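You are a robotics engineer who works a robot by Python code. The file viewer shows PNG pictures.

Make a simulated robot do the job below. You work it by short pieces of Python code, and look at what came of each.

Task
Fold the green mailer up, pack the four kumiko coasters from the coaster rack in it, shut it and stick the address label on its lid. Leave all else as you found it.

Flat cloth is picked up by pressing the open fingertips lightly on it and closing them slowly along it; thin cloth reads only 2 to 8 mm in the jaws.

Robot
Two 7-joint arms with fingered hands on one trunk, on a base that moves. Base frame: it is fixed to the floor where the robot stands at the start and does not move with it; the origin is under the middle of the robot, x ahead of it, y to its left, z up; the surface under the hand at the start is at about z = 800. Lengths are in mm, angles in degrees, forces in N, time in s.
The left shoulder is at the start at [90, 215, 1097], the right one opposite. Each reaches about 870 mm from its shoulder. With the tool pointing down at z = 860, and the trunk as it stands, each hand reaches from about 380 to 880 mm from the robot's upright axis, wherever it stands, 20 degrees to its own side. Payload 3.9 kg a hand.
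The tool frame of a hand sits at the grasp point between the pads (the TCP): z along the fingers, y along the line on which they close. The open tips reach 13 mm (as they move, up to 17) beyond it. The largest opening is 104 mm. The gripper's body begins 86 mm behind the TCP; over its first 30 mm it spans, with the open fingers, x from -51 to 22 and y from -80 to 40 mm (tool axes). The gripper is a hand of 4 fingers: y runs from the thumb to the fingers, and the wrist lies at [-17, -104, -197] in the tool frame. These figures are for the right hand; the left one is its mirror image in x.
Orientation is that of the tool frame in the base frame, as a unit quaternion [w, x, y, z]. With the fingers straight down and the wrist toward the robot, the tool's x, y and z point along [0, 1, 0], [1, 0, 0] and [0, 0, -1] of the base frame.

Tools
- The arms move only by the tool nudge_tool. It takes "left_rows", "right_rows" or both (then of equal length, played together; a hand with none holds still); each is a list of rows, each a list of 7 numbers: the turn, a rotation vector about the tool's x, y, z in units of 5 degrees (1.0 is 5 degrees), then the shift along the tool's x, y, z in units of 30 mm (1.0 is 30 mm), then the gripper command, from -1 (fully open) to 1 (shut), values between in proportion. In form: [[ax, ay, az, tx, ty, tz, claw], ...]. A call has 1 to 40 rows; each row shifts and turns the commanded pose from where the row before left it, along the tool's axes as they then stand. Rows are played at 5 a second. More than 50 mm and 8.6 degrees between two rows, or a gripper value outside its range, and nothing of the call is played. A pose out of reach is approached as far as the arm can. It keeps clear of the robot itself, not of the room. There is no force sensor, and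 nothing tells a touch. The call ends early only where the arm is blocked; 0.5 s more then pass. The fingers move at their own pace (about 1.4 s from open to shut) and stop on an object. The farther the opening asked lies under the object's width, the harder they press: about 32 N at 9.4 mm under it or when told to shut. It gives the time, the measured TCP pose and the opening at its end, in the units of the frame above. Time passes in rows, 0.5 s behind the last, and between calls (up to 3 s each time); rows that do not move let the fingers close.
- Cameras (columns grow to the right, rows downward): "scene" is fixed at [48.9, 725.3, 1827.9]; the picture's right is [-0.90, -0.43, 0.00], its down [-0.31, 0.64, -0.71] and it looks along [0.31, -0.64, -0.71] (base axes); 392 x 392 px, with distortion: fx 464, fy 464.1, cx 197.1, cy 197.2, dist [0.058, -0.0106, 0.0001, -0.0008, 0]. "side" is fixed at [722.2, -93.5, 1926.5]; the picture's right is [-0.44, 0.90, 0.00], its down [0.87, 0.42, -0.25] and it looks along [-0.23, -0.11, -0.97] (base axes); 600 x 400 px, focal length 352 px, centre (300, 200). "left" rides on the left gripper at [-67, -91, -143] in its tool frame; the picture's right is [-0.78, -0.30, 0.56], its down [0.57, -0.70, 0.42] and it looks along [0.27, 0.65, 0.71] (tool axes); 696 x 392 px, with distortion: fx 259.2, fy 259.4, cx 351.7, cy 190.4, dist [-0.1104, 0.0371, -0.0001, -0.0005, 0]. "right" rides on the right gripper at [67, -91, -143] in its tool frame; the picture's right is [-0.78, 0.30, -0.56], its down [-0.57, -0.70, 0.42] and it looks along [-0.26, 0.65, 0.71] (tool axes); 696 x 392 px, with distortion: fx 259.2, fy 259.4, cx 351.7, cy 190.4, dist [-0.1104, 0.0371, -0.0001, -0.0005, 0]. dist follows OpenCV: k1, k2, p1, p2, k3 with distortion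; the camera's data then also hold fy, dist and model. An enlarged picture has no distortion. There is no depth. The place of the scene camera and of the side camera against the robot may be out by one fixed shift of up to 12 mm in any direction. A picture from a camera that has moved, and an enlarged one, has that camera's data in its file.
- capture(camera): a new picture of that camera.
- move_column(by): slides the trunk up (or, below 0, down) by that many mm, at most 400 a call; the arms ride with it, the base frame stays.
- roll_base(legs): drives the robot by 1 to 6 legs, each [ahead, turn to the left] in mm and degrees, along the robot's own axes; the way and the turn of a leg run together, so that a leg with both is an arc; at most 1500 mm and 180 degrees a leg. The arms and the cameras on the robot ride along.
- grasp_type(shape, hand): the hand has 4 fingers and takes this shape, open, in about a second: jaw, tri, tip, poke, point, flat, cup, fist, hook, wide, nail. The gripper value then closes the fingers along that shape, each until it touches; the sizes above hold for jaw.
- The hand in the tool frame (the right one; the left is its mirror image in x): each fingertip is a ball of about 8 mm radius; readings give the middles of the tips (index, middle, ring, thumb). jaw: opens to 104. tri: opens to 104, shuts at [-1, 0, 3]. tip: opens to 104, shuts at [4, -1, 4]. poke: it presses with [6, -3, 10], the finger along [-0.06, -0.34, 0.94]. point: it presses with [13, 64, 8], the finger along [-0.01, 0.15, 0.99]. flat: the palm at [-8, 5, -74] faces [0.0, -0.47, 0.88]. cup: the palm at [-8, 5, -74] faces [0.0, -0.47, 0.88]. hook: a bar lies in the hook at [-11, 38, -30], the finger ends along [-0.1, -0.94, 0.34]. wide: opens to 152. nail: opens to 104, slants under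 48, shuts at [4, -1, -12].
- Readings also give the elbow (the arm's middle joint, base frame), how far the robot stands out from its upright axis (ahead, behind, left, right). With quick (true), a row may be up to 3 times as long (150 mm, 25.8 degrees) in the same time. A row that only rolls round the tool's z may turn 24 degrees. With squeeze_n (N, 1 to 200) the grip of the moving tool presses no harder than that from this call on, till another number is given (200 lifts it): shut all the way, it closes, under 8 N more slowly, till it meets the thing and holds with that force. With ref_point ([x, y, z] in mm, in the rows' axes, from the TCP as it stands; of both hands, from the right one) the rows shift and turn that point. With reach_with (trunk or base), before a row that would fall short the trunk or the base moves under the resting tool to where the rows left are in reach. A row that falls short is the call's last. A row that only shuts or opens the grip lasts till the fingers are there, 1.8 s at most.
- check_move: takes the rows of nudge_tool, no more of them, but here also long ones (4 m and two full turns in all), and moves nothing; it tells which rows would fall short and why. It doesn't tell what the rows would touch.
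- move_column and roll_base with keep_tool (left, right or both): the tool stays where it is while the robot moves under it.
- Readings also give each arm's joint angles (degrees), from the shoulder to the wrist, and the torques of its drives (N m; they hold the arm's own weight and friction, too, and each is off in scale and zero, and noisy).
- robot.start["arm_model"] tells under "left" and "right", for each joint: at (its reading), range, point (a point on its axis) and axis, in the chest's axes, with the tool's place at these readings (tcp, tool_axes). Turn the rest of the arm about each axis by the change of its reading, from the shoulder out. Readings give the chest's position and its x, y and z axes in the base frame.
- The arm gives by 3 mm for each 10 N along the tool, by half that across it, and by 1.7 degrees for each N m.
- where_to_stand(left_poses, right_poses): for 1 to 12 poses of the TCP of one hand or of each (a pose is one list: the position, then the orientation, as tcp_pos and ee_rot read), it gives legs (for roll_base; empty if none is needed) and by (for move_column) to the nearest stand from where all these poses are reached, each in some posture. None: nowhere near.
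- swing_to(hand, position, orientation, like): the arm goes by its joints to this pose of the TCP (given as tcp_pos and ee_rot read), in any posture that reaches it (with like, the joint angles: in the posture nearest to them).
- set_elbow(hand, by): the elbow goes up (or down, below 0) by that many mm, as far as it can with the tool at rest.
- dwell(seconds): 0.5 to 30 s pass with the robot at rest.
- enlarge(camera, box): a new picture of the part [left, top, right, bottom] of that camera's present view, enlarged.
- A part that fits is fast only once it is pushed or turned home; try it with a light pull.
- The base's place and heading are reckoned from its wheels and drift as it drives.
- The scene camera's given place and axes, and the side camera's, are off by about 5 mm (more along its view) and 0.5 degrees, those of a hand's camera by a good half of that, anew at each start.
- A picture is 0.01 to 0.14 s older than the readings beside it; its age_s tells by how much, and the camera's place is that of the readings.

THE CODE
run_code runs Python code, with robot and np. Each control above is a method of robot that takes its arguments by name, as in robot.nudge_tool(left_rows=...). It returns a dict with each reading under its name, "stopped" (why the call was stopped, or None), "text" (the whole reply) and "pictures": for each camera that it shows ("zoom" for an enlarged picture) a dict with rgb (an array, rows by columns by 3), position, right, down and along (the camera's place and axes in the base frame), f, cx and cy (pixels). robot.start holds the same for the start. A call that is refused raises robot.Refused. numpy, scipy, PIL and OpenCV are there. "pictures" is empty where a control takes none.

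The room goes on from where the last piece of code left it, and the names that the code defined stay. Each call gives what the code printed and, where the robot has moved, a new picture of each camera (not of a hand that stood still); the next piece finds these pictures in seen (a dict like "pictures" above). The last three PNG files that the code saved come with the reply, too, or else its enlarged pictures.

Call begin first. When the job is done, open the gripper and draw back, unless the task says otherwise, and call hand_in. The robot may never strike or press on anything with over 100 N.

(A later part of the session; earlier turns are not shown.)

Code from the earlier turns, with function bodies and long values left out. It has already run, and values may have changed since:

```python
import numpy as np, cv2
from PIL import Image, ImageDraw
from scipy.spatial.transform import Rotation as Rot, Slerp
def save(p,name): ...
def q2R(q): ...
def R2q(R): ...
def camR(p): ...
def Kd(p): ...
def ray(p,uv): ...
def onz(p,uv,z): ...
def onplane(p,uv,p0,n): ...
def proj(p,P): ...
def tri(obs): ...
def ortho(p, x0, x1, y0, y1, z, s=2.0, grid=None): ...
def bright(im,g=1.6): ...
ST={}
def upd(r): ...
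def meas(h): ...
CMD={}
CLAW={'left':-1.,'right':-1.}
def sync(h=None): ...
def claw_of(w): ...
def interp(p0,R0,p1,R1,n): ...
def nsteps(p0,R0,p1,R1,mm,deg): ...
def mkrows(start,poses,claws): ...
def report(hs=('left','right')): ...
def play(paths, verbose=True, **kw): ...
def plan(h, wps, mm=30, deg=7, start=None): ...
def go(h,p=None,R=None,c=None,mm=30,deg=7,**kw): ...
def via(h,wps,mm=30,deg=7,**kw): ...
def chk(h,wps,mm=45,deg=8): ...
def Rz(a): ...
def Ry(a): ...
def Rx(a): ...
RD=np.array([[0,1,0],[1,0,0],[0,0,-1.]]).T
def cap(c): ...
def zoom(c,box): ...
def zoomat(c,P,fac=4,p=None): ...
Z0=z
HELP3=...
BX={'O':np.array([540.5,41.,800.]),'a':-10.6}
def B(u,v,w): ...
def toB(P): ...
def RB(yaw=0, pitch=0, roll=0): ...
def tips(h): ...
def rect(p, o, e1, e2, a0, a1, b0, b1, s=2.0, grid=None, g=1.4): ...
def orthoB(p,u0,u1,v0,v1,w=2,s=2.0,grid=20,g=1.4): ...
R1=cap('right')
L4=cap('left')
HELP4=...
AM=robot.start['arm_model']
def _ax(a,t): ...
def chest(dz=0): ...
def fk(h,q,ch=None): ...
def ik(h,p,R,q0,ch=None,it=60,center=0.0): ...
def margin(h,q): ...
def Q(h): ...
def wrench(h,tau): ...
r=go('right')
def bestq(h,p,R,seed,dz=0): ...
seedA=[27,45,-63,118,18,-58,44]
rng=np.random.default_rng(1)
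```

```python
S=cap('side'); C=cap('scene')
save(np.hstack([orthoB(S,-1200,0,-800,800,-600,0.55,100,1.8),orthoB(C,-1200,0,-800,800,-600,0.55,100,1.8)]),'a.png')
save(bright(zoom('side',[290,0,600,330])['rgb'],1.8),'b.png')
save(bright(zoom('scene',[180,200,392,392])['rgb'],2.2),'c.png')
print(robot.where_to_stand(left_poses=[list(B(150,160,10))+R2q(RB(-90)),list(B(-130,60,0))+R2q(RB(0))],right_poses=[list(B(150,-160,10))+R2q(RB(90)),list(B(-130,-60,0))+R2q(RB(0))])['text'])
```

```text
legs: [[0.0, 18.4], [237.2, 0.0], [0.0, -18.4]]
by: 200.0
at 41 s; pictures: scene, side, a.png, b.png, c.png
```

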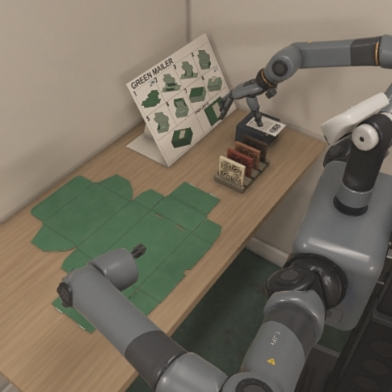

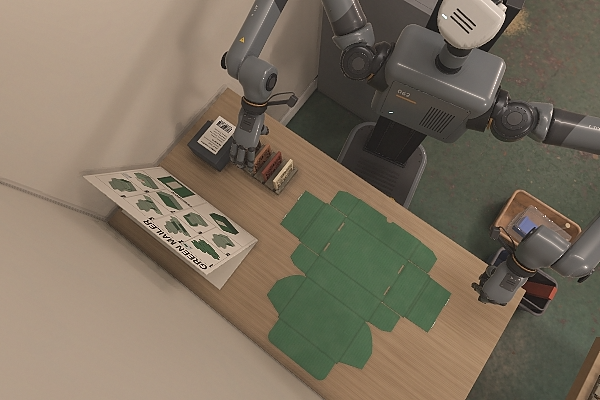

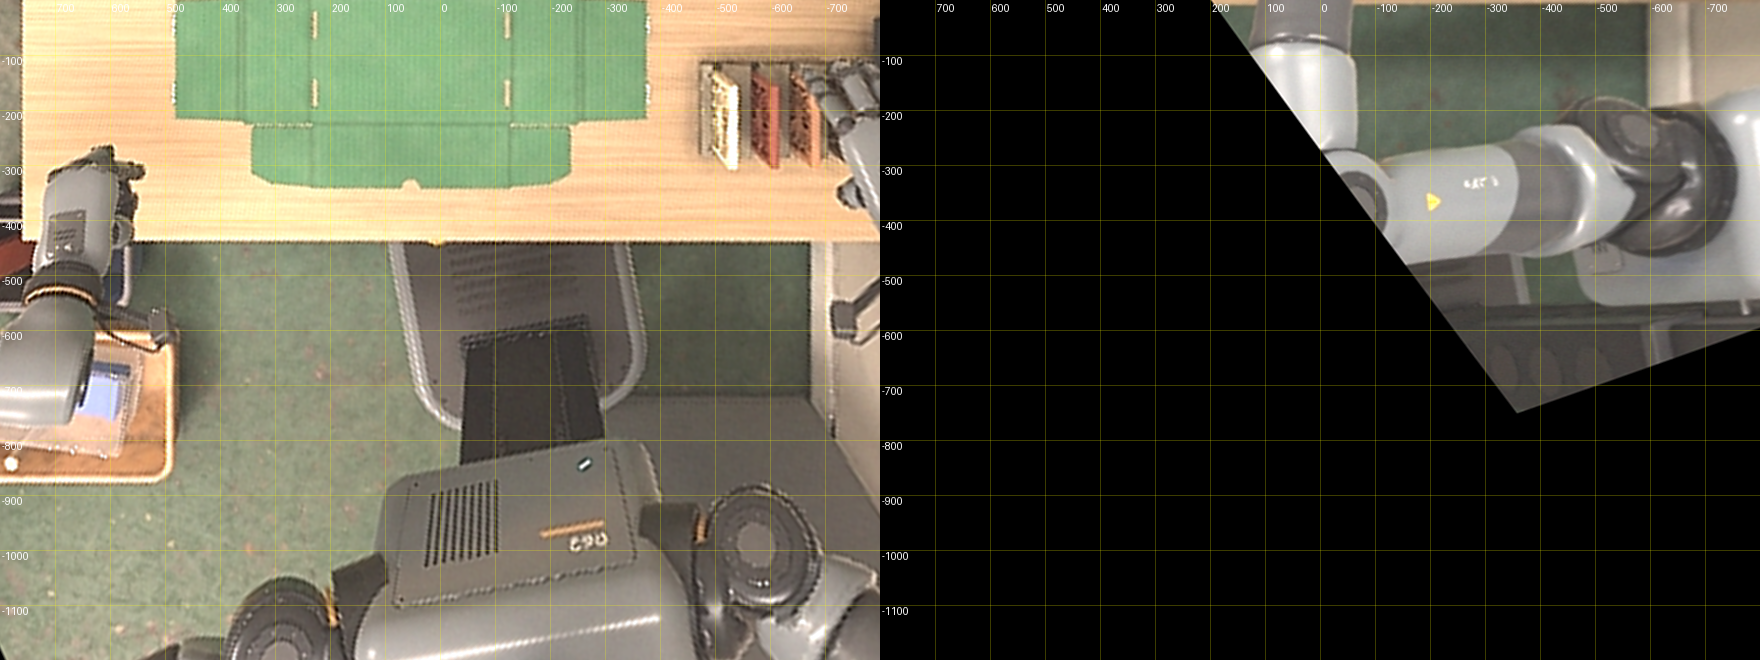

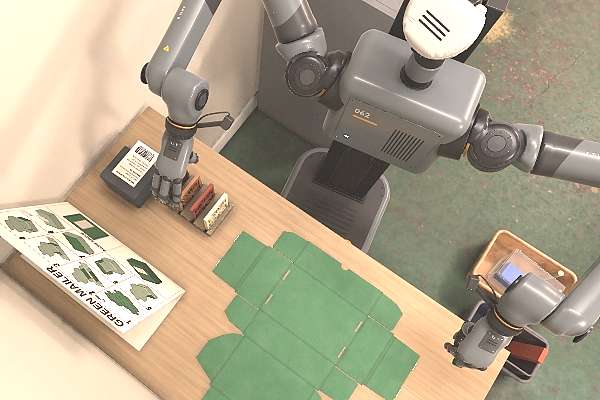

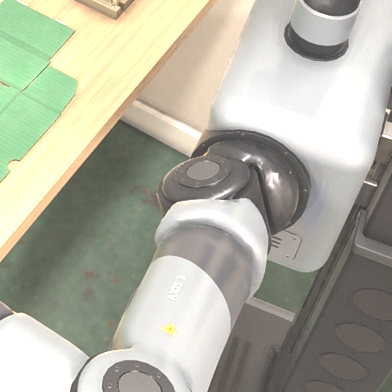

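```python
HELP5=r'''
def play(paths,verbose=True,tol=12,**kw):
    n=max(len(v) for v in paths.values())
    paths={h:list(v)+[v[-1]]*(n-len(v)) for h,v in paths.items()}
    for i in range(0,n,40):
        a={}
        for h,v in paths.items():
            seg=v[i:i+40]
            a[h+'_rows']=mkrows(CMD[h],[(s[0],s[1]) for s in seg],[s[2] for s in seg])
        r=upd(robot.nudge_tool(**a,**kw))
        for h,v in paths.items():
            s=v[i:i+40][-1];CMD[h]=(s[0],s[1]);CLAW[h]=s[2]
        pre=r['text'].split('time_s:')[0].strip()
        bad=r['stopped'] or 'short' in r['text'] or any(np.linalg.norm(meas(h)[0]-CMD[h][0])>tol for h in paths)
        if pre: print('NOTE:',pre)
        if bad:
            print('BAD',r['stopped'],[l for l in r['text'].split('\n') if 'short' in l or 'block' in l]);report(paths.keys())
            if r['stopped'] or 'short' in r['text']:
                for h in paths: sync(h)
            raise RuntimeError('move incomplete')
    if verbose: report(paths.keys())
    return r
def report(hs=('left','right')):
    for h in hs:
        p,R=meas(h);pc,Rc=CMD[h]
        print(' ',h,'B',toB(p),'err',(p-pc)@Rz(BX['a']),'rot',np.degrees(Rot.from_matrix(R@Rc.T).as_rotvec()),'w',ST[h+'_gripper_width'],'q',np.round(ST[h+'_joint angles']).astype(int).tolist())
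def swing(h,p,R,like=None):
    kw={} if like is None else {'like':[float(x) for x in like]}
    r=upd(robot.swing_to(hand=h,position=[float(x) for x in p],orientation=R2q(R),**kw))
    pre=r['text'].split('time_s:')[0].strip()
    if pre: print(pre)
    CMD[h]=(np.array(p,float),R);report([h]);return r
def shape(h,s):
    upd(robot.grasp_type(shape=s,hand=h));CLAW[h]=-1.
def hold(h,c,n=3,**kw): return play({h:[(CMD[h][0],CMD[h][1],c)]*n},**kw)
'''
open('h5.py','w').write(HELP5); exec(HELP5)
r=upd(robot.move_column(by=170)); print(r['stopped'])
r=upd(robot.roll_base(legs=[[50,0],[0,-10.6]])); print(r['text'])
sync(); report()
```

```text
None
time_s: 45.7
left_tcp_pos: [602.1, 232.2, 1121.5]
left_ee_rot: [-0.002, 0.771, 0.637, 0.001]
left_gripper_width: 0.1
left_shape: poke
left_fingertips: [[-7.0, 1.0, 3.1], [11.0, -3.5, -46.1], [30.2, -6.9, -54.1], [-6.9, -2.9, -39.5]]
left_joint angles: [71.5, 113.6, -68.9, 116.6, -86.3, 51.5, -154.0]
left_joint torques: [7.08, 4.33, 7.88, -3.38, 0.57, -1.06, 0.03]
left_elbow: [227.3, 468.4, 1350.9]
right_tcp_pos: [396.6, -445.9, 1175.0]
right_ee_rot: [-0.002, 0.768, 0.641, 0.003]
right_gripper_width: 103.6
right_shape: jaw
right_fingertips: [[12.5, 59.2, 2.5], [-10.6, 60.8, 4.3], [-35.3, 59.7, -0.5], [0.8, -60.2, 0.8]]
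right_joint angles: [42.1, 146.8, -52.0, 124.4, -44.0, 36.3, 172.3]
right_joint torques: [3.25, 5.23, 8.88, -5.63, 0.79, -1.16, 0.01]
right_elbow: [-42.7, -401.2, 1446.8]
trunk travel left (down, up): [-694.0, 246.0]
robot x, y, heading: [48.7, 0.3, -10.8]
stands out: [541.0, 235.0, 566.0, 503.0]
chest position: [48.6, 0.2, 1239.1]
chest axes: [[0.9824, -0.1865, 0.001], [0.1865, 0.9824, -0.0001], [-0.0009, 0.0003, 1.0]]
  left B [ 25.4 199.3 321.5] err [0. 0. 0.] rot [0. 0. 0.] w 0.1 q [72, 114, -69, 117, -86, 52, -154]
  right B [ -51.9 -505.1  375. ] err [0. 0. 0.] rot [0. 0. 0.] w 103.6 q [42, 147, -52, 124, -44, 36, 172]
at 46 s; pictures: scene, right, left, side
```

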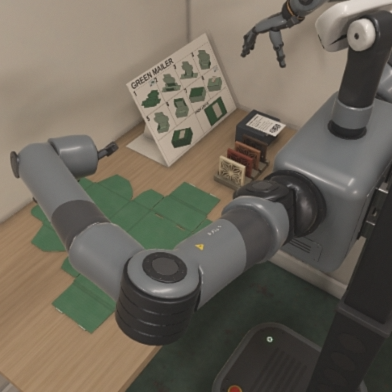

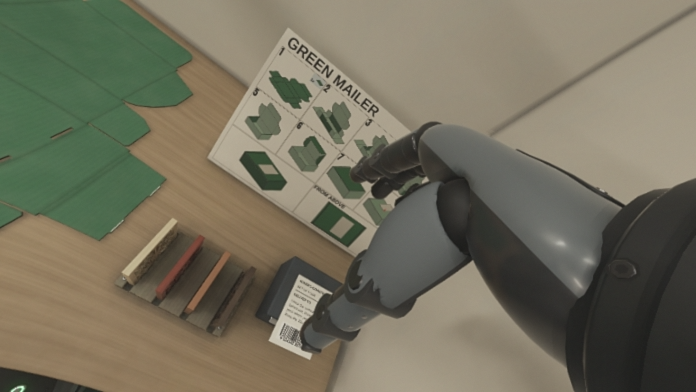

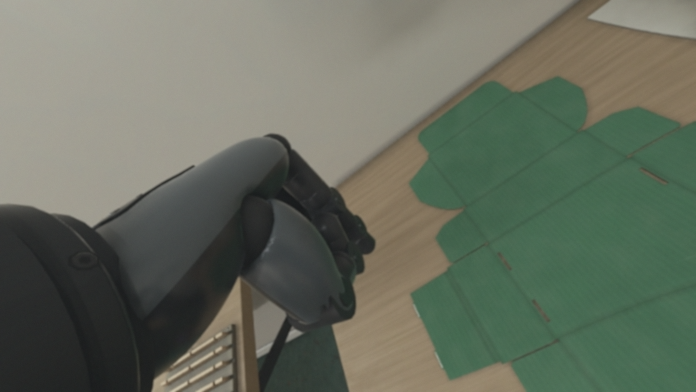

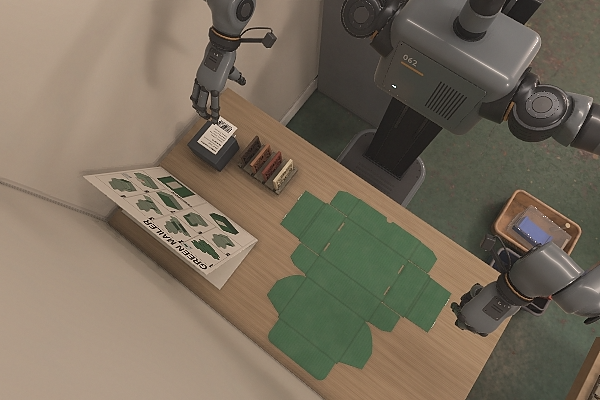

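```python
TG={}
for h,p,R in [('right',B(-20,-300,330),RB(40)),('left',B(0,220,330),RB(-40))]:
    q,e=ik(h,p,R,seedA,None,80,0.25); TG[h]=(p,R,q); print(h,q.round(),e)
    for s in np.linspace(0,1,7):
        t,T,pts,axs=fk(h,Q(h)*(1-s)+q*s); print('  tcp',toB(t).round(),'wrist',toB(pts[5]).round(),'elbow',toB(pts[3]).round())
```

```text
right [ 29.  87. -12. 142.  87. -66.  24.] 3.069145907567454e-05
  tcp [ -52. -506.  373.] wrist [-156. -525.  569.] elbow [-492. -539.  644.]
  tcp [  17. -405.  418.] wrist [-128. -486.  568.] elbow [-458. -570.  625.]
  tcp [  63. -353.  468.] wrist [-109. -456.  567.] elbow [-426. -595.  600.]
  tcp [  92. -343.  483.] wrist [ -95. -434.  563.] elbow [-395. -615.  568.]
  tcp [  96. -344.  449.] wrist [ -87. -416.  554.] elbow [-366. -628.  531.]
  tcp [  59. -329.  385.] wrist [ -84. -399.  541.] elbow [-342. -634.  491.]
  tcp [ -20. -300.  330.] wrist [ -89. -380.  527.] elbow [-322. -634.  447.]
left [ 71. 120. -66. 126. 125. -50. -21.] 0.0014726437801800142
  tcp [ 25. 199. 320.] wrist [-79. 215. 516.] elbow [-387.  362.  549.]
  tcp [ 44.  78. 427.] wrist [-82. 211. 555.] elbow [-391.  362.  551.]
  tcp [ 89.  81. 562.] wrist [-79. 227. 585.] elbow [-396.  361.  553.]
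  tcp [140. 184. 615.] wrist [-71. 254. 598.] elbow [-401.  360.  554.]
  tcp [155. 287. 544.] wrist [-64. 283. 589.] elbow [-405.  359.  556.]
  tcp [105. 302. 414.] wrist [-62. 301. 562.] elbow [-410.  358.  558.]
  tcp [  0. 220. 330.] wrist [-69. 300. 527.] elbow [-415.  357.  559.]
at 46 s; pictures: none, as the robot has not moved
```

```python
p,R=B(0,-240,280),RB(40)
q,e=ik('right',p,R,[35,50,-60,120,40,-80,50],None,80,0); print(q,e,toB(fk('right',q)[2][3]))
swing('right',p,R,q)
p,R=B(0,220,300),RB(-40)
q,e=ik('left',p,R,[45,65,-55,110,70,-65,20],None,80,0); print(q,e,toB(fk('left',q)[2][3]))
r=swing('left',p,R,q)
print(r['text'])
```

```text
[ 38.5  70.1 -32.5 139.7  66.5 -70.9  32.3] 0.006227877912325286 [-258.6 -602.6  384.2]
  right B [  -1.  -240.1  279.4] err [-1.  -0.1 -0.6] rot [-0.  -0.3 -0.1] w 103.7 q [38, 70, -32, 140, 66, -71, 32]
[ 34.3 122.9 -36.1 124.7 133.  -40.8 -27.4] 0.0005915180949140754 [-405.8  342.7  587.6]
  left B [  0.5 220.3 299.7] err [ 0.5  0.3 -0.3] rot [-0.1  0.1  0.1] w 0.1 q [33, 123, -35, 124, 133, -41, -27]
time_s: 55.7
left_tcp_pos: [581.5, 257.5, 1099.7]
left_ee_rot: [0.001, 0.941, 0.338, -0.001]
left_gripper_width: 0.1
left_shape: poke
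left_fingertips: [[-7.0, 1.0, 3.1], [11.0, -3.5, -46.1], [30.2, -6.9, -54.1], [-6.9, -2.9, -39.5]]
left_joint angles: [32.9, 122.8, -34.9, 124.4, 133.1, -40.6, -27.2]
left_joint torques: [5.46, 7.81, 7.04, -5.14, -0.52, 0.22, 0.0]
left_elbow: [205.1, 453.7, 1390.2]
right_tcp_pos: [495.7, -194.8, 1079.5]
right_ee_rot: [0.002, 0.505, 0.863, 0.001]
right_gripper_width: 103.7
right_shape: jaw
right_fingertips: [[12.5, 59.2, 2.5], [-10.6, 60.8, 4.3], [-35.3, 59.7, -0.5], [0.8, -60.2, 0.8]]
right_joint angles: [37.8, 70.1, -32.2, 140.1, 65.8, -70.8, 32.4]
right_joint torques: [7.51, 3.98, 12.05, 1.34, -0.93, 1.01, 0.03]
right_elbow: [174.9, -504.6, 1183.8]
trunk travel left (down, up): [-694.0, 246.0]
robot x, y, heading: [48.7, 0.3, -10.8]
stands out: [558.0, 235.0, 550.0, 542.0]
chest position: [49.1, -0.9, 1241.1]
chest axes: [[0.9823, -0.1873, -0.0001], [0.1873, 0.9823, 0.0], [0.0, -0.0001, 1.0]]
at 56 s; pictures: scene, right, left, side
```

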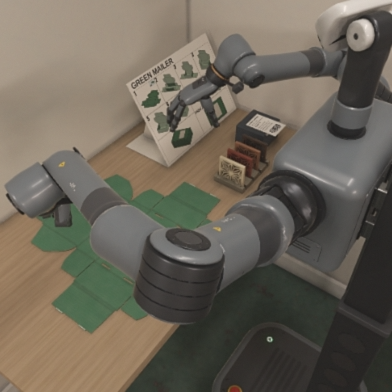

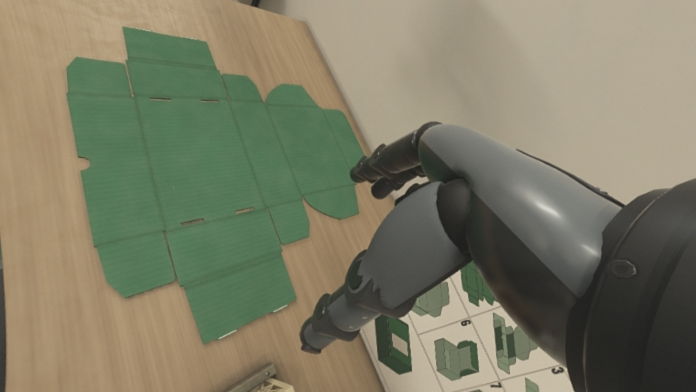

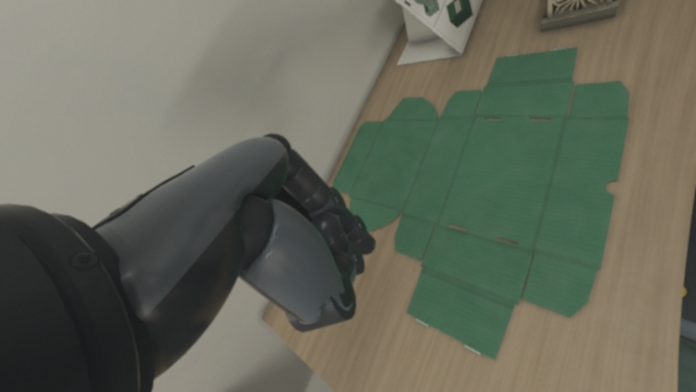

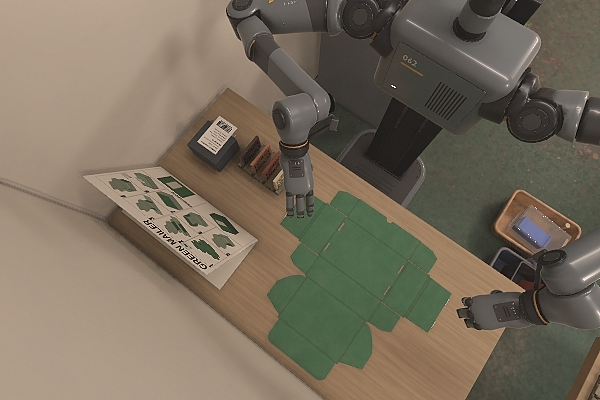

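```python
r=upd(robot.set_elbow(hand='left',by=-200)); print(r['text'].split('time_s')[0]); report()
CAL=[]
def grab(h):
    upd(robot.dwell(seconds=0.5))
    p=cap(h); p['cam']=h; p['tcp']=meas(h); CAL.append(p)
for c,box in [('side',[250,180,470,390])]:
    p=zoom(c,box); p['cam']=c; CAL.append(p)
grab('left');grab('right')
for (u,v,w,yaw) in [(0,230,140,-40),(60,200,160,-85),(-20,160,200,0),(0,280,280,-20)]:
    go('left',B(u,v,w),RB(yaw)); grab('left')
for (u,v,w,yaw) in [(20,-180,160,40),(60,-150,160,90),(0,-100,200,0),(60,20,180,30),(0,-240,280,40)]:
    go('right',B(u,v,w),RB(yaw)); grab('right')
p=zoom('scene',[20,165,230,345]); p['cam']='scene'; CAL.append(p)
ims=[orthoB(p,-180,330,-300,300,2,0.6,None) for p in CAL]
while len(ims)%4: ims.append(ims[0]*0)
save(np.vstack([np.hstack(ims[i:i+4]) for i in range(0,len(ims),4)]),'a.png')
```

```text
left B [  0.5 220.7 299.4] err [ 0.5  0.7 -0.6] rot [-0.1  0.1  0.1] w 0.1 q [148, 127, -144, 126, 103, -59, -16]
  right B [  -0.6 -239.7  279.6] err [-0.6  0.3 -0.4] rot [-0.  -0.3 -0.1] w 103.7 q [38, 70, -32, 140, 67, -71, 32]
  left B [ -0.7 228.9 137.3] err [-0.7 -1.1 -2.7] rot [-0.1  0.1  0.1] w 0.1 q [103, 106, -132, 122, 110, -21, -26]
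  left B [ 59.3 200.6 160.4] err [-0.7  0.6  0.4] rot [ 0.2 -0.1  0.1] w 0.1 q [89, 83, -106, 91, 147, -57, -86]
  left B [-19.1 160.  199.7] err [ 0.9  0.  -0.3] rot [ 0.1 -0.2  0. ] w 0.1 q [-6, 35, -1, 141, 26, -92, 26]
  left B [ -1.9 279.3 280.3] err [-1.9 -0.7  0.3] rot [-0.  -0.2 -0.1] w 0.1 q [4, 44, 27, 126, 63, -99, -5]
  right B [  19.8 -180.8  160.7] err [-0.2 -0.8  0.7] rot [ 0.   0.  -0.1] w 103.7 q [36, 54, -52, 129, 41, -66, 36]
  right B [  59.5 -149.1  159.6] err [-0.5  0.9 -0.4] rot [0.  0.2 0.3] w 103.7 q [53, 46, -52, 103, 89, -66, -33]
  right B [ -0.6 -99.7 200.5] err [-0.6  0.3  0.5] rot [ 0.  -0.4 -0.1] w 103.7 q [48, 30, -63, 124, 20, -104, 82]
  right B [ 59.3  22.  180.9] err [-0.7  2.   0.9] rot [-0.2 -0.1 -0. ] w 103.7 q [60, 18, -66, 99, 32, -76, 56]
  right B [  -1.5 -240.2  280. ] err [-1.5 -0.2  0. ] rot [ 0.1  0.1 -0.1] w 103.7 q [37, 69, -31, 140, 66, -72, 32]
at 85 s; pictures: scene, left, side, a.png
```

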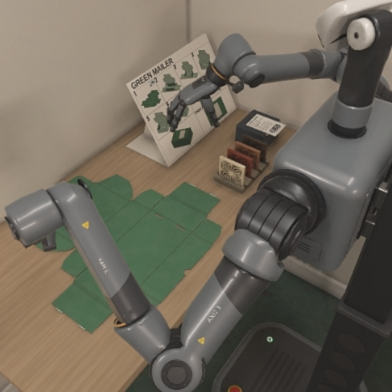

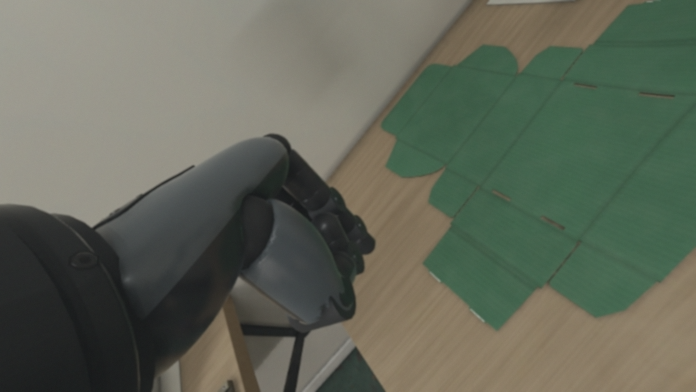

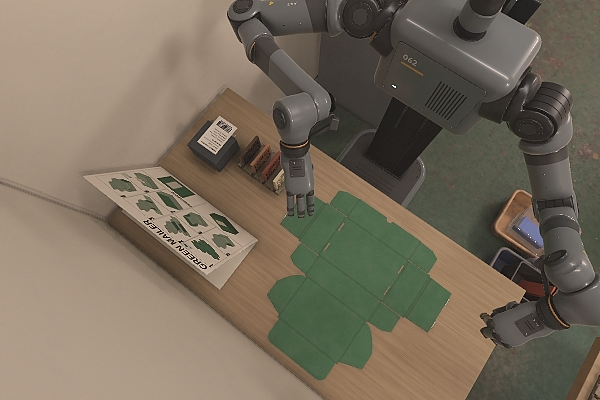

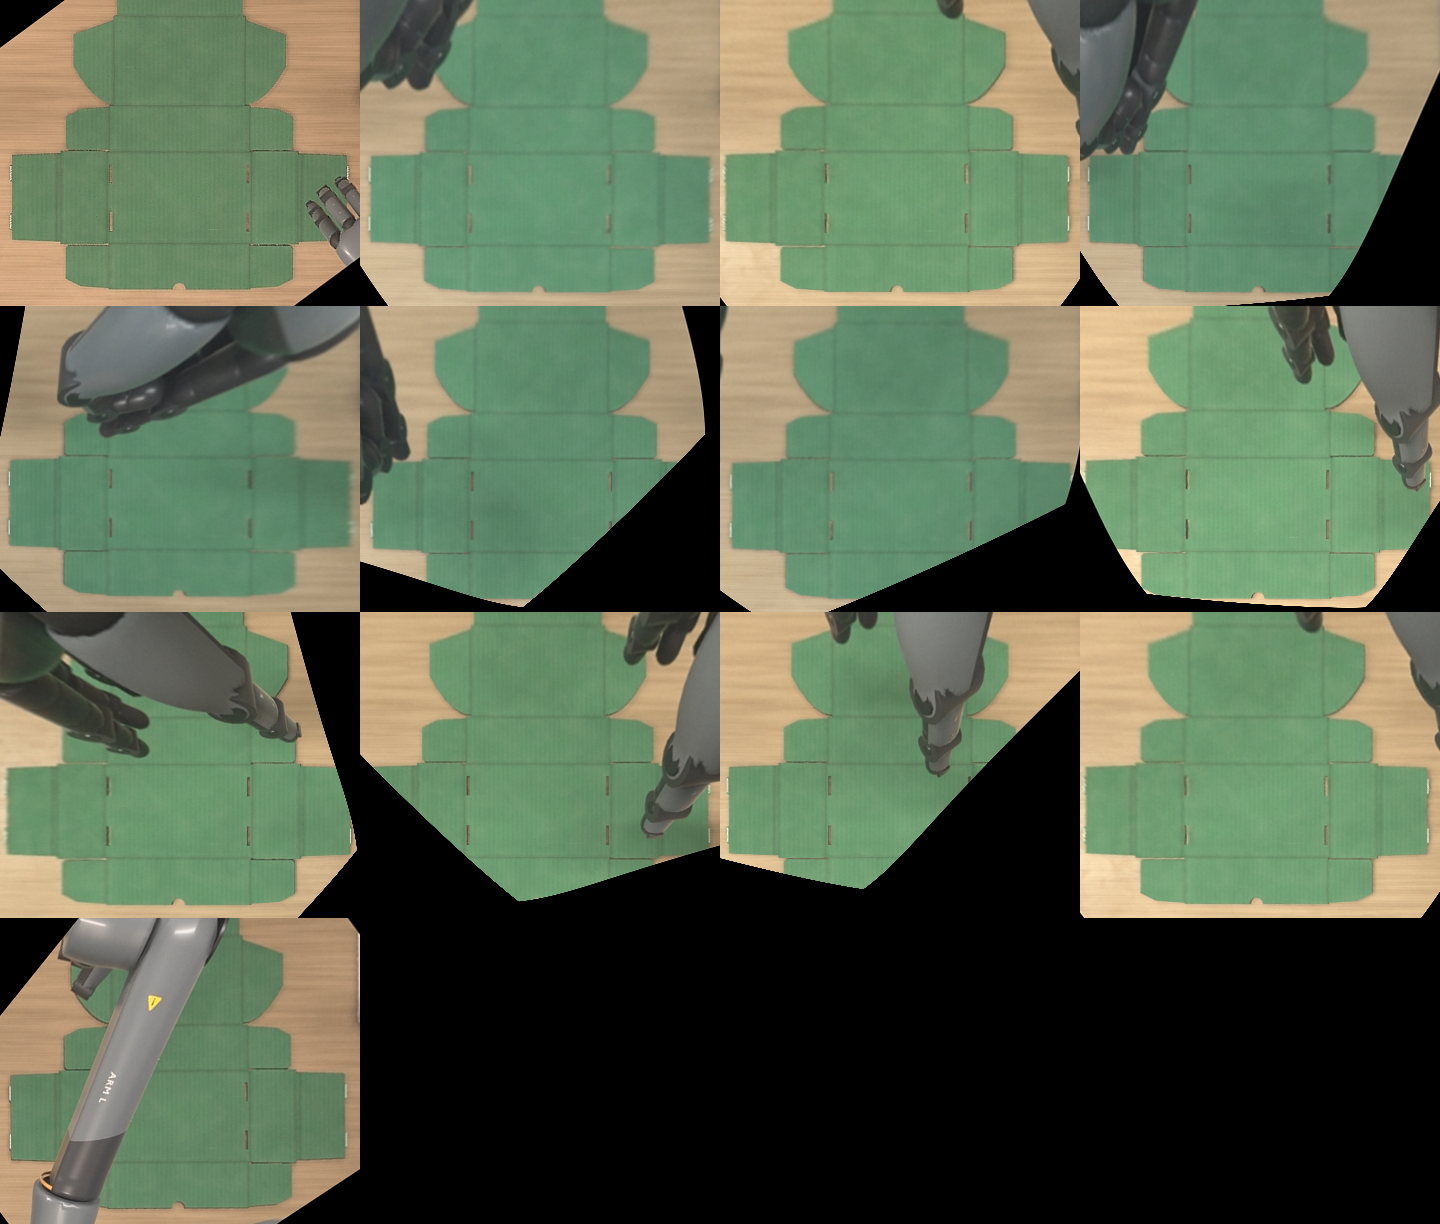

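```python
from scipy.optimize import least_squares
F=[]
for sg in (1,-1):
    F+=[(40,114*sg),(-40,114*sg),(-70,279*sg),(71,279*sg),(-78,195*sg),(78,195*sg),(-138,185*sg),(140,185*sg),(156,125*sg),(273,177*sg),(300,108*sg)]
F+=[(-146,1)]
def feat(im):
    im=im.astype(np.float32)+1; g=(im[...,1]-im[...,0])/(im[...,1]+im[...,0]); return cv2.GaussianBlur(g,(0,0),2.5)
OBS=[]
for i,p in enumerate(CAL+[dict(Z0,cam='side')]):
    for j,(u,v) in enumerate(F):
        hu=24 if j%11<2 and j<22 else 16
        t=feat(orthoB(Z0,u-hu,u+hu,v-16,v+16,2,2,None,1.0))
        raw=orthoB(p,u-hu-14,u+hu+14,v-30,v+30,2,2,None,1.0)
        if (raw.sum(2)==0).any(): continue
        m=cv2.matchTemplate(feat(raw),t,cv2.TM_CCOEFF_NORMED)
        _,mx,_,(x,y)=cv2.minMaxLoc(m)
        if mx<0.88 or x in(0,m.shape[1]-1) or y in (0,m.shape[0]-1): continue
        dx=0.5*(m[y,x-1]-m[y,x+1])/(m[y,x-1]-2*m[y,x]+m[y,x+1]);dy=0.5*(m[y-1,x]-m[y+1,x])/(m[y-1,x]-2*m[y,x]+m[y+1,x])
        P=B(u-(y+dy-28)/2,v-(x+dx-28)/2,2)
        o=np.array(p['position']);d=(P-o)/np.linalg.norm(P-o)
        OBS.append((i,j,p['cam'],o,camR(p),camR(p).T@d))
print(len(OBS))
cams=['left','right','side','scene']
def res(x):
    cp={c:x[6*k:6*k+6] for k,c in enumerate(cams)};P=x[24:].reshape(-1,3);out=[]
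    Rc={c:Rot.from_rotvec(np.radians(cp[c][3:])).as_matrix() for c in cams}
    for i,j,c,o,R,d in OBS:
        o2=o+R@cp[c][:3];d2=R@Rc[c]@d;e=P[j]-o2;e=e-(e@d2)*d2;out+=list(e/0.7)
    for c in cams: out+=list(cp[c][:3]/(3 if c in('left','right') else 9))+list(cp[c][3:]/(0.3 if c in('left','right') else 0.5))
    for j in range(len(F)): out.append((P[j,2]-802)/(0.5 if (j%11<2 and j<22) else 3))
    return np.array(out)
x0=np.r_[np.zeros(24),np.array([B(u,v,2) for u,v in F]).ravel()]
sol=least_squares(res,x0,loss='soft_l1');x=sol.x
print('rms',np.sqrt(np.mean((res(x)[:3*len(OBS)]*0.7)**2)*1.5))
np.set_printoptions(precision=2)
for k,c in enumerate(cams): print(c,x[6*k:6*k+6])
for j,f in enumerate(F): print(f,toB(x[24:].reshape(-1,3)[j])-[f[0],f[1],0],sum(o[1]==j for o in OBS))
np.set_printoptions(precision=1)
```

```text
232
rms 0.8662259457822247
left [ 0.37 -3.32  5.47 -0.11 -0.1  -0.04]
right [-0.07  0.66  7.29 -0.28  0.03 -0.18]
side [ 0.17  8.63 -1.22  0.45 -0.1  -0.  ]
scene [-2.31  1.55 -0.33  0.2   0.17  0.29]
(40, 114) [ 0.92 -1.62  1.78] 13
(-40, 114) [ 1.09 -1.67  1.83] 12
(-70, 279) [ 1.21 -2.11  1.54] 7
(71, 279) [ 0.75 -2.05  1.68] 9
(-78, 195) [ 0.95 -1.68  1.52] 10
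(78, 195) [ 0.79 -1.96  1.24] 14
(-138, 185) [ 0.99 -1.68  1.97] 9
(140, 185) [ 0.76 -2.17  1.98] 13
(156, 125) [ 1.11 -1.9   1.39] 11
(273, 177) [ 0.3  -2.4   2.29] 10
(300, 108) [ 0.51 -2.16  1.79] 10
(40, -114) [ 0.75 -1.61  2.11] 12
(-40, -114) [ 0.77 -1.61  2.23] 11
(-70, -279) [ 1.08 -1.93  3.59] 4
(71, -279) [ 0.84 -1.63  3.67] 7
(-78, -195) [ 0.96 -1.77  2.91] 9
(78, -195) [ 0.95 -1.41  2.25] 12
(-138, -185) [ 1.02 -1.81  3.2 ] 4
(140, -185) [ 1.04 -1.49  2.93] 13
(156, -125) [ 1.42 -1.18  1.59] 13
(273, -177) [ 1.09 -1.12  3.2 ] 10
(300, -108) [ 1.23 -1.35  2.01] 11
(-146, 1) [ 1.01 -1.63  2.62] 8
at 85 s; pictures: none, as the robot has not moved
```

```python
CORR={c:x[6*k:6*k+6].copy() for k,c in enumerate(cams)}
HELP6=r'''
def fixcam(p,c):
    p=dict(p);R=camR(p);k=CORR[c]
    p['position']=np.array(p['position'])+R@k[:3];R2=R@Rot.from_rotvec(np.radians(k[3:])).as_matrix()
    p['right'],p['down'],p['along']=R2[:,0],R2[:,1],R2[:,2];p['cam']=c;return p
def cap(c): return fixcam(robot.capture(camera=c)['pictures'][c],c)
def zoom(c,box): return fixcam(robot.enlarge(camera=c,box=[int(round(b)) for b in box])['pictures']['zoom'],c)
def at(P,R,t): return np.array(P,float)-R@np.array(t,float)
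def tq(h): return np.array(ST[h+'_joint torques'],float)
def force(h,t0):
    t,T,pts,axs=fk(h,Q(h));J=np.cross(axs,t-pts)/1000
    W=1/np.array([.5,.5,.4,.3,.12,.12,.1])
    F=np.linalg.lstsq(J*W[:,None],-(tq(h)-t0)*W,rcond=None)[0]
    return F@Rz(BX['a'])
def both(wl,wr,mm=30,deg=7,**kw):
    return play({'left':plan('left',wl,mm,deg),'right':plan('right',wr,mm,deg)},**kw)
def elb(): print('  elbows',toB(ST['left_elbow']).round(),toB(ST['right_elbow']).round())
def look(items,name='a.png',g=1.5,cols=2):
    ims=[];ps=[]
    for c,P,f in items:
        z=zoomat(c,B(*P),f) if f>1 else cap(c);ps.append(z)
        im=np.zeros((400,696,3),np.uint8);a=bright(z['rgb'],g);im[:a.shape[0],:a.shape[1]]=a;ims.append(im)
    while len(ims)%cols: ims.append(ims[0]*0)
    save(np.vstack([np.hstack(ims[i:i+cols]) for i in range(0,len(ims),cols)]),name);return ps
'''
open('h6.py','w').write(HELP6); exec(HELP6)
print({c:v.round(3).tolist() for c,v in CORR.items()})
BX['O']=B(1.5,-0.4,0); print(BX)
shape('left','jaw'); shape('right','nail')
RL=RB(-90); RN=RB(0,15)
both([(B(10,70,120),RL,-0.4)],[(B(-130,-60,120),RN,0.12)]); elb()
T=[]
for k in range(4):
    hold('right',0.12+0.001*k,2,verbose=False); T.append(ST['right_fingertips'])
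print(np.array(T)[:,[0,3]], ST['left_fingertips'])
```

```text
{'left': [0.37, -3.321, 5.467, -0.114, -0.104, -0.035], 'right': [-0.065, 0.661, 7.288, -0.277, 0.029, -0.177], 'side': [0.168, 8.627, -1.219, 0.448, -0.101, -0.004], 'scene': [-2.313, 1.548, -0.325, 0.202, 0.166, 0.287]}
{'O': array([541.9,  40.3, 800. ]), 'a': -10.6}
  left B [  9.9  69.1 119.6] err [-0.1 -0.9 -0.4] rot [-0.2  0.1 -0.3] w 70.9 q [14, 36, -8, 111, 75, -96, -55]
  right B [-130.   -60.9  122.9] err [-0.  -0.9  2.9] rot [-0.1 -0.2 -0. ] w 44.7 q [10, 13, -79, 120, -40, -98, 73]
  elbows [-302.  254.  223.] [-349. -390.  160.]
[[[ 10.   29.7 -12.2]
  [  0.9 -31.1 -13.1]]

 [[ 10.   29.7 -12.2]
  [  0.9 -31.1 -13.1]]

 [[ 10.   29.7 -12.2]
  [  0.9 -31.1 -13.1]]

 [[ 10.   29.7 -12.2]
  [  0.9 -31.1 -13.1]]] [[-10.6, 44.2, 3.7], [11.9, 43.8, 4.3], [33.0, 44.3, 1.0], [0.5, -45.0, 3.1]]
at 92 s; pictures: scene, right, left, side
```

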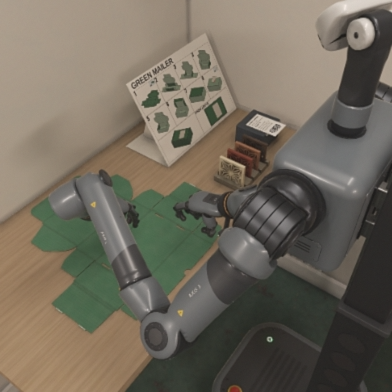

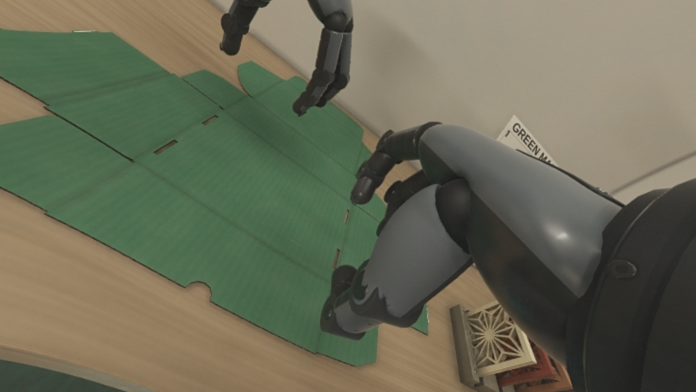

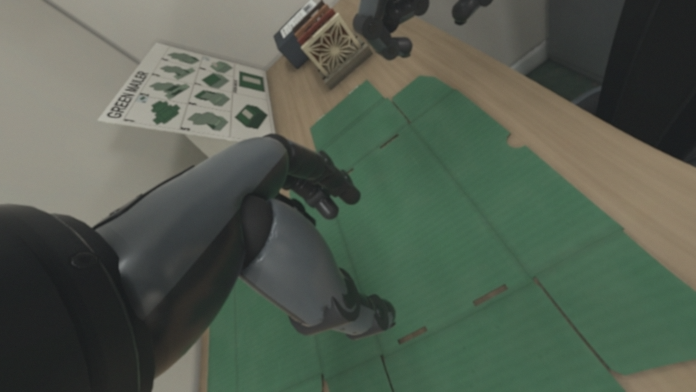

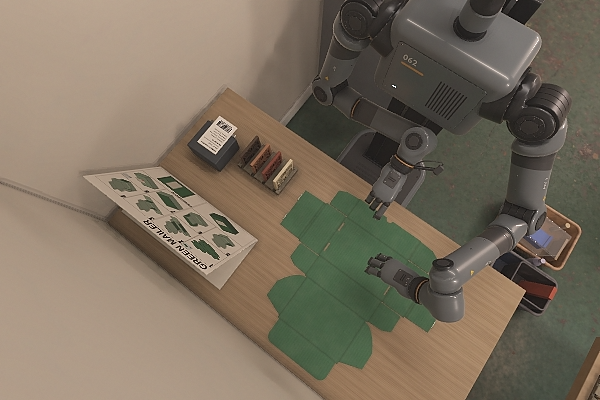

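```python
TH={'right':np.array([0.9,-31.1,-12.6])}
both([(B(10,60,25),RL)],[(at(B(-175,-60,25),RN,TH['right']),RN)],mm=20); elb()
t0=tq('left')
for w in [18,15,13,11]:
    go('left',B(10,60,w),verbose=False); print(w,toB(meas('left')[0]),force('left',t0))
go('right',at(B(-175,-60,18),RN,TH['right']),verbose=False)
t0=tq('right')
for w in [14,12,10,8,6]:
    go('right',at(B(-175,-60,w),RN,TH['right']),verbose=False); p,R=meas('right'); F=force('right',t0)
    print(w,toB(p+R@TH['right']),F,ST['right_fingertips'][3])
    if F[2]>3.5: break
_=look([('left',(-165,-60,5),6),('right',(-165,-60,5),3),('scene',(-165,-60,5),6),('side',(-165,-60,5),6)])
```

```text
left B [10.1 60.  24.3] err [ 0.1 -0.  -0.7] rot [-0.  -0.2 -0.3] w 70.9 q [11, 33, -15, 102, 69, -86, -64]
  right B [-141.1  -61.4   20.3] err [ 0.6 -0.5 -0.6] rot [-0.1 -0.2  0.1] w 44.7 q [7, 18, -83, 108, -43, -86, 87]
  elbows [-317.  237.  208.] [-365. -415.  161.]
18 [ 9.8 60.7 17.1] [-0.1  0.3  0.1]
15 [10.3 60.4 15.4] [0.6 0.2 0.9]
13 [10.2 60.3 15. ] [-0.5  0.3  4.7]
11 [11.5 59.9 14.7] [-0.4  0.5  9.4]
14 [-175.6  -60.1   14.5] [-0.8  0.   0.7] [0.9, -31.1, -13.1]
12 [-175.5  -60.3   12.3] [ 0.6  1.  -0.3] [0.9, -31.1, -13.1]
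10 [-175.4  -59.2   11.8] [-0.5 -0.2  0.6] [0.9, -31.1, -13.1]
8 [-175.5  -58.8    9.1] [-0.6 -0.1  0.8] [0.9, -31.1, -13.1]
6 [-174.7  -60.     8.4] [-0.2  0.7  2.5] [0.9, -31.1, -13.1]
at 100 s; pictures: scene, right, left, side, a.png
```

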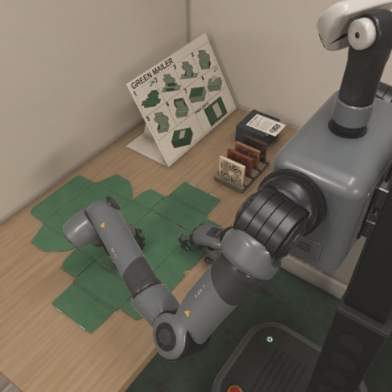

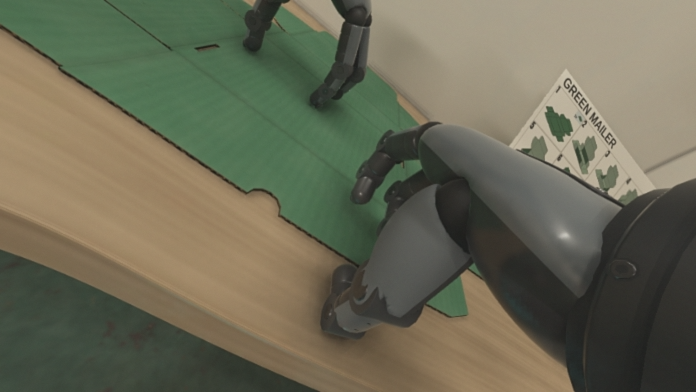

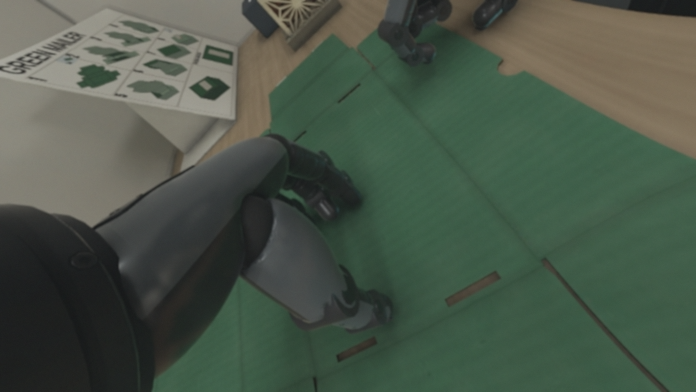

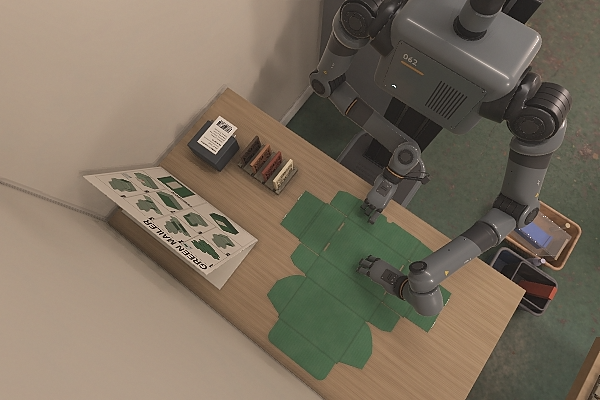

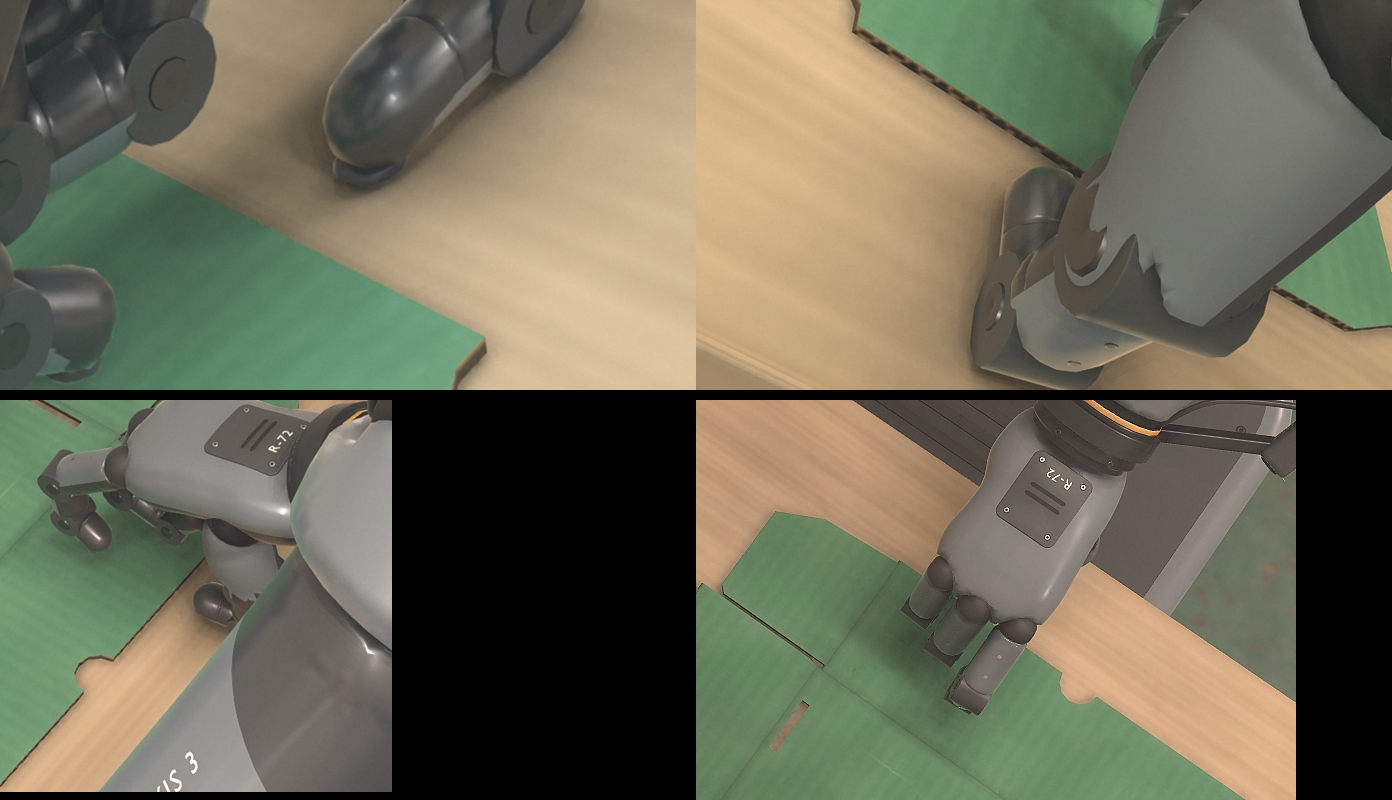

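```python
ims=[]
for u in [-166,-162,-159,-156]:
    go('right',at(B(u,-60,6),RN,TH['right']),verbose=False,mm=4); p,R=meas('right'); F=force('right',t0)
    print(u,toB(p+R@TH['right']),F,ST['right_fingertips'][3])
    ims.append(bright(zoomat('left',B(-155,-60,5),6)['rgb'],1.6))
    if F[0]<-8: break
while len(ims)<4: ims.append(ims[0]*0)
save(np.vstack([np.hstack(ims[:2]),np.hstack(ims[2:])]),'a.png')
```

```text
-166 [-168.3  -59.     8. ] [-3.6  0.2  5. ] [1.4, -32.3, -13.1]
-162 [-163.5  -59.6    9.2] [-4.   0.1  4.6] [-0.6, -32.5, -13.2]
-159 [-161.5  -59.8    9.5] [-6.   0.4  5.3] [1.4, -32.0, -13.2]
-156 [-158.1  -60.     9.4] [-8.5 -0.8  6.9] [-0.3, -32.3, -13.1]
at 102 s; pictures: scene, right, side, a.png
```

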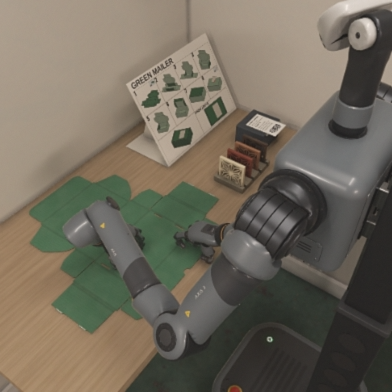

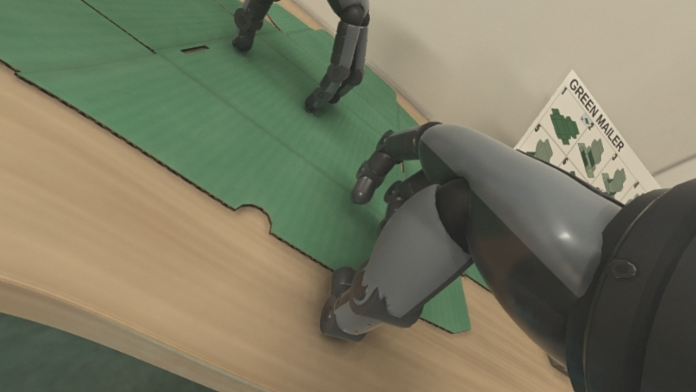

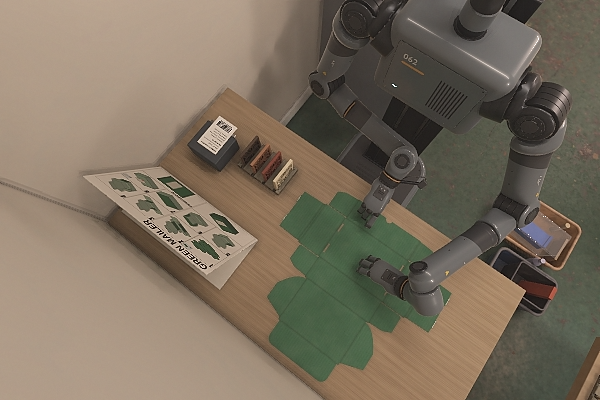

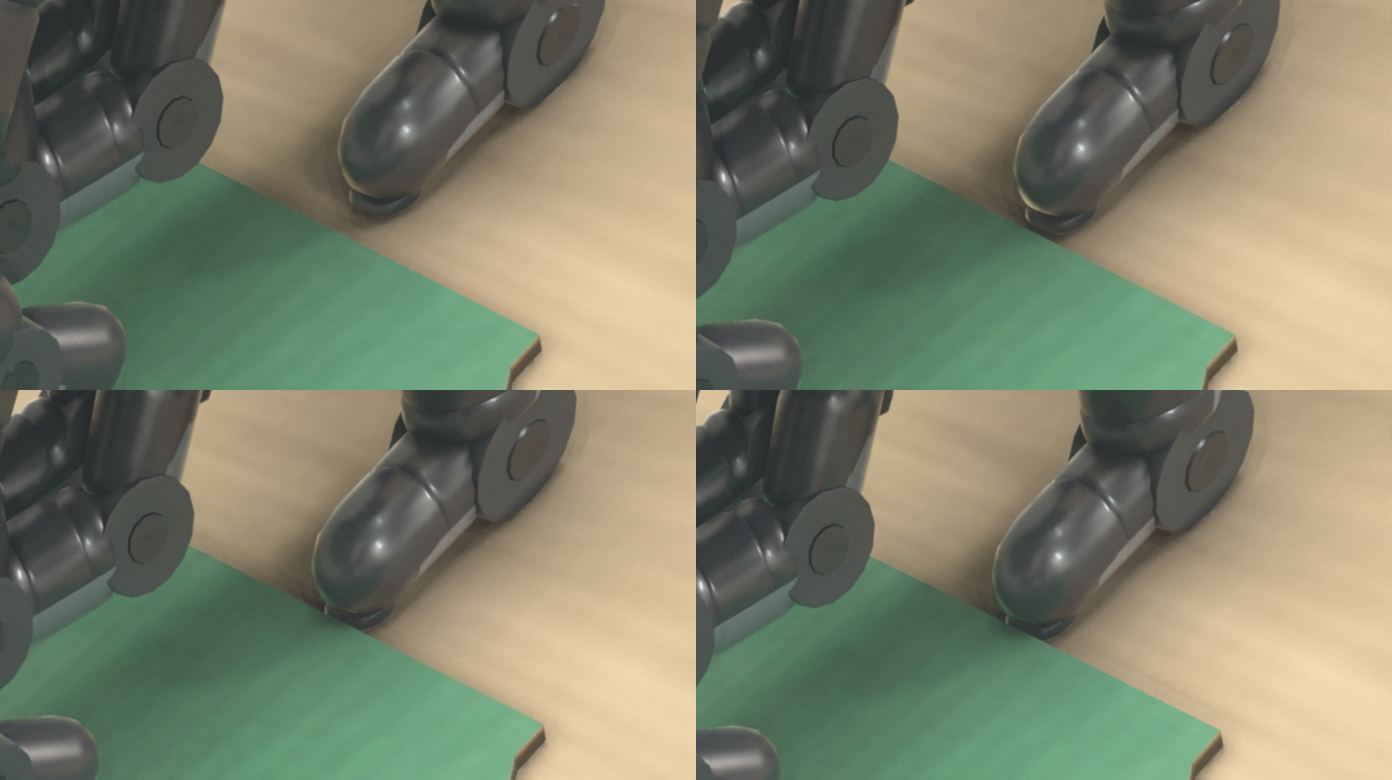

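```python
ims=[]
for u,w in [(-156,11),(-155.5,16),(-154.5,22),(-153,28)]:
    go('right',at(B(u,-60,w),RN,TH['right']),verbose=False,mm=3); p,R=meas('right'); F=force('right',t0)
    print(u,toB(p+R@TH['right']),F,ST['right_fingertips'][3])
    ims.append(bright(zoomat('left',B(-155,-60,5),4)['rgb'],1.6))
save(np.vstack([np.hstack(ims[:2]),np.hstack(ims[2:])]),'a.png')
```

```text
-156 [-157.9  -59.7   11.2] [-5.2 -1.4  0.9] [-0.3, -32.3, -13.1]
-155.5 [-155.2  -59.4   15.4] [-1.2  0.2  0.5] [0.4, -32.0, -13.5]
-154.5 [-154.4  -59.4   23.4] [-3.  -0.9  1.8] [0.4, -32.0, -13.5]
-153 [-151.   -59.3   27.2] [-1.7  0.1  0.7] [0.4, -32.0, -13.5]
at 106 s; pictures: scene, right, side, a.png
```

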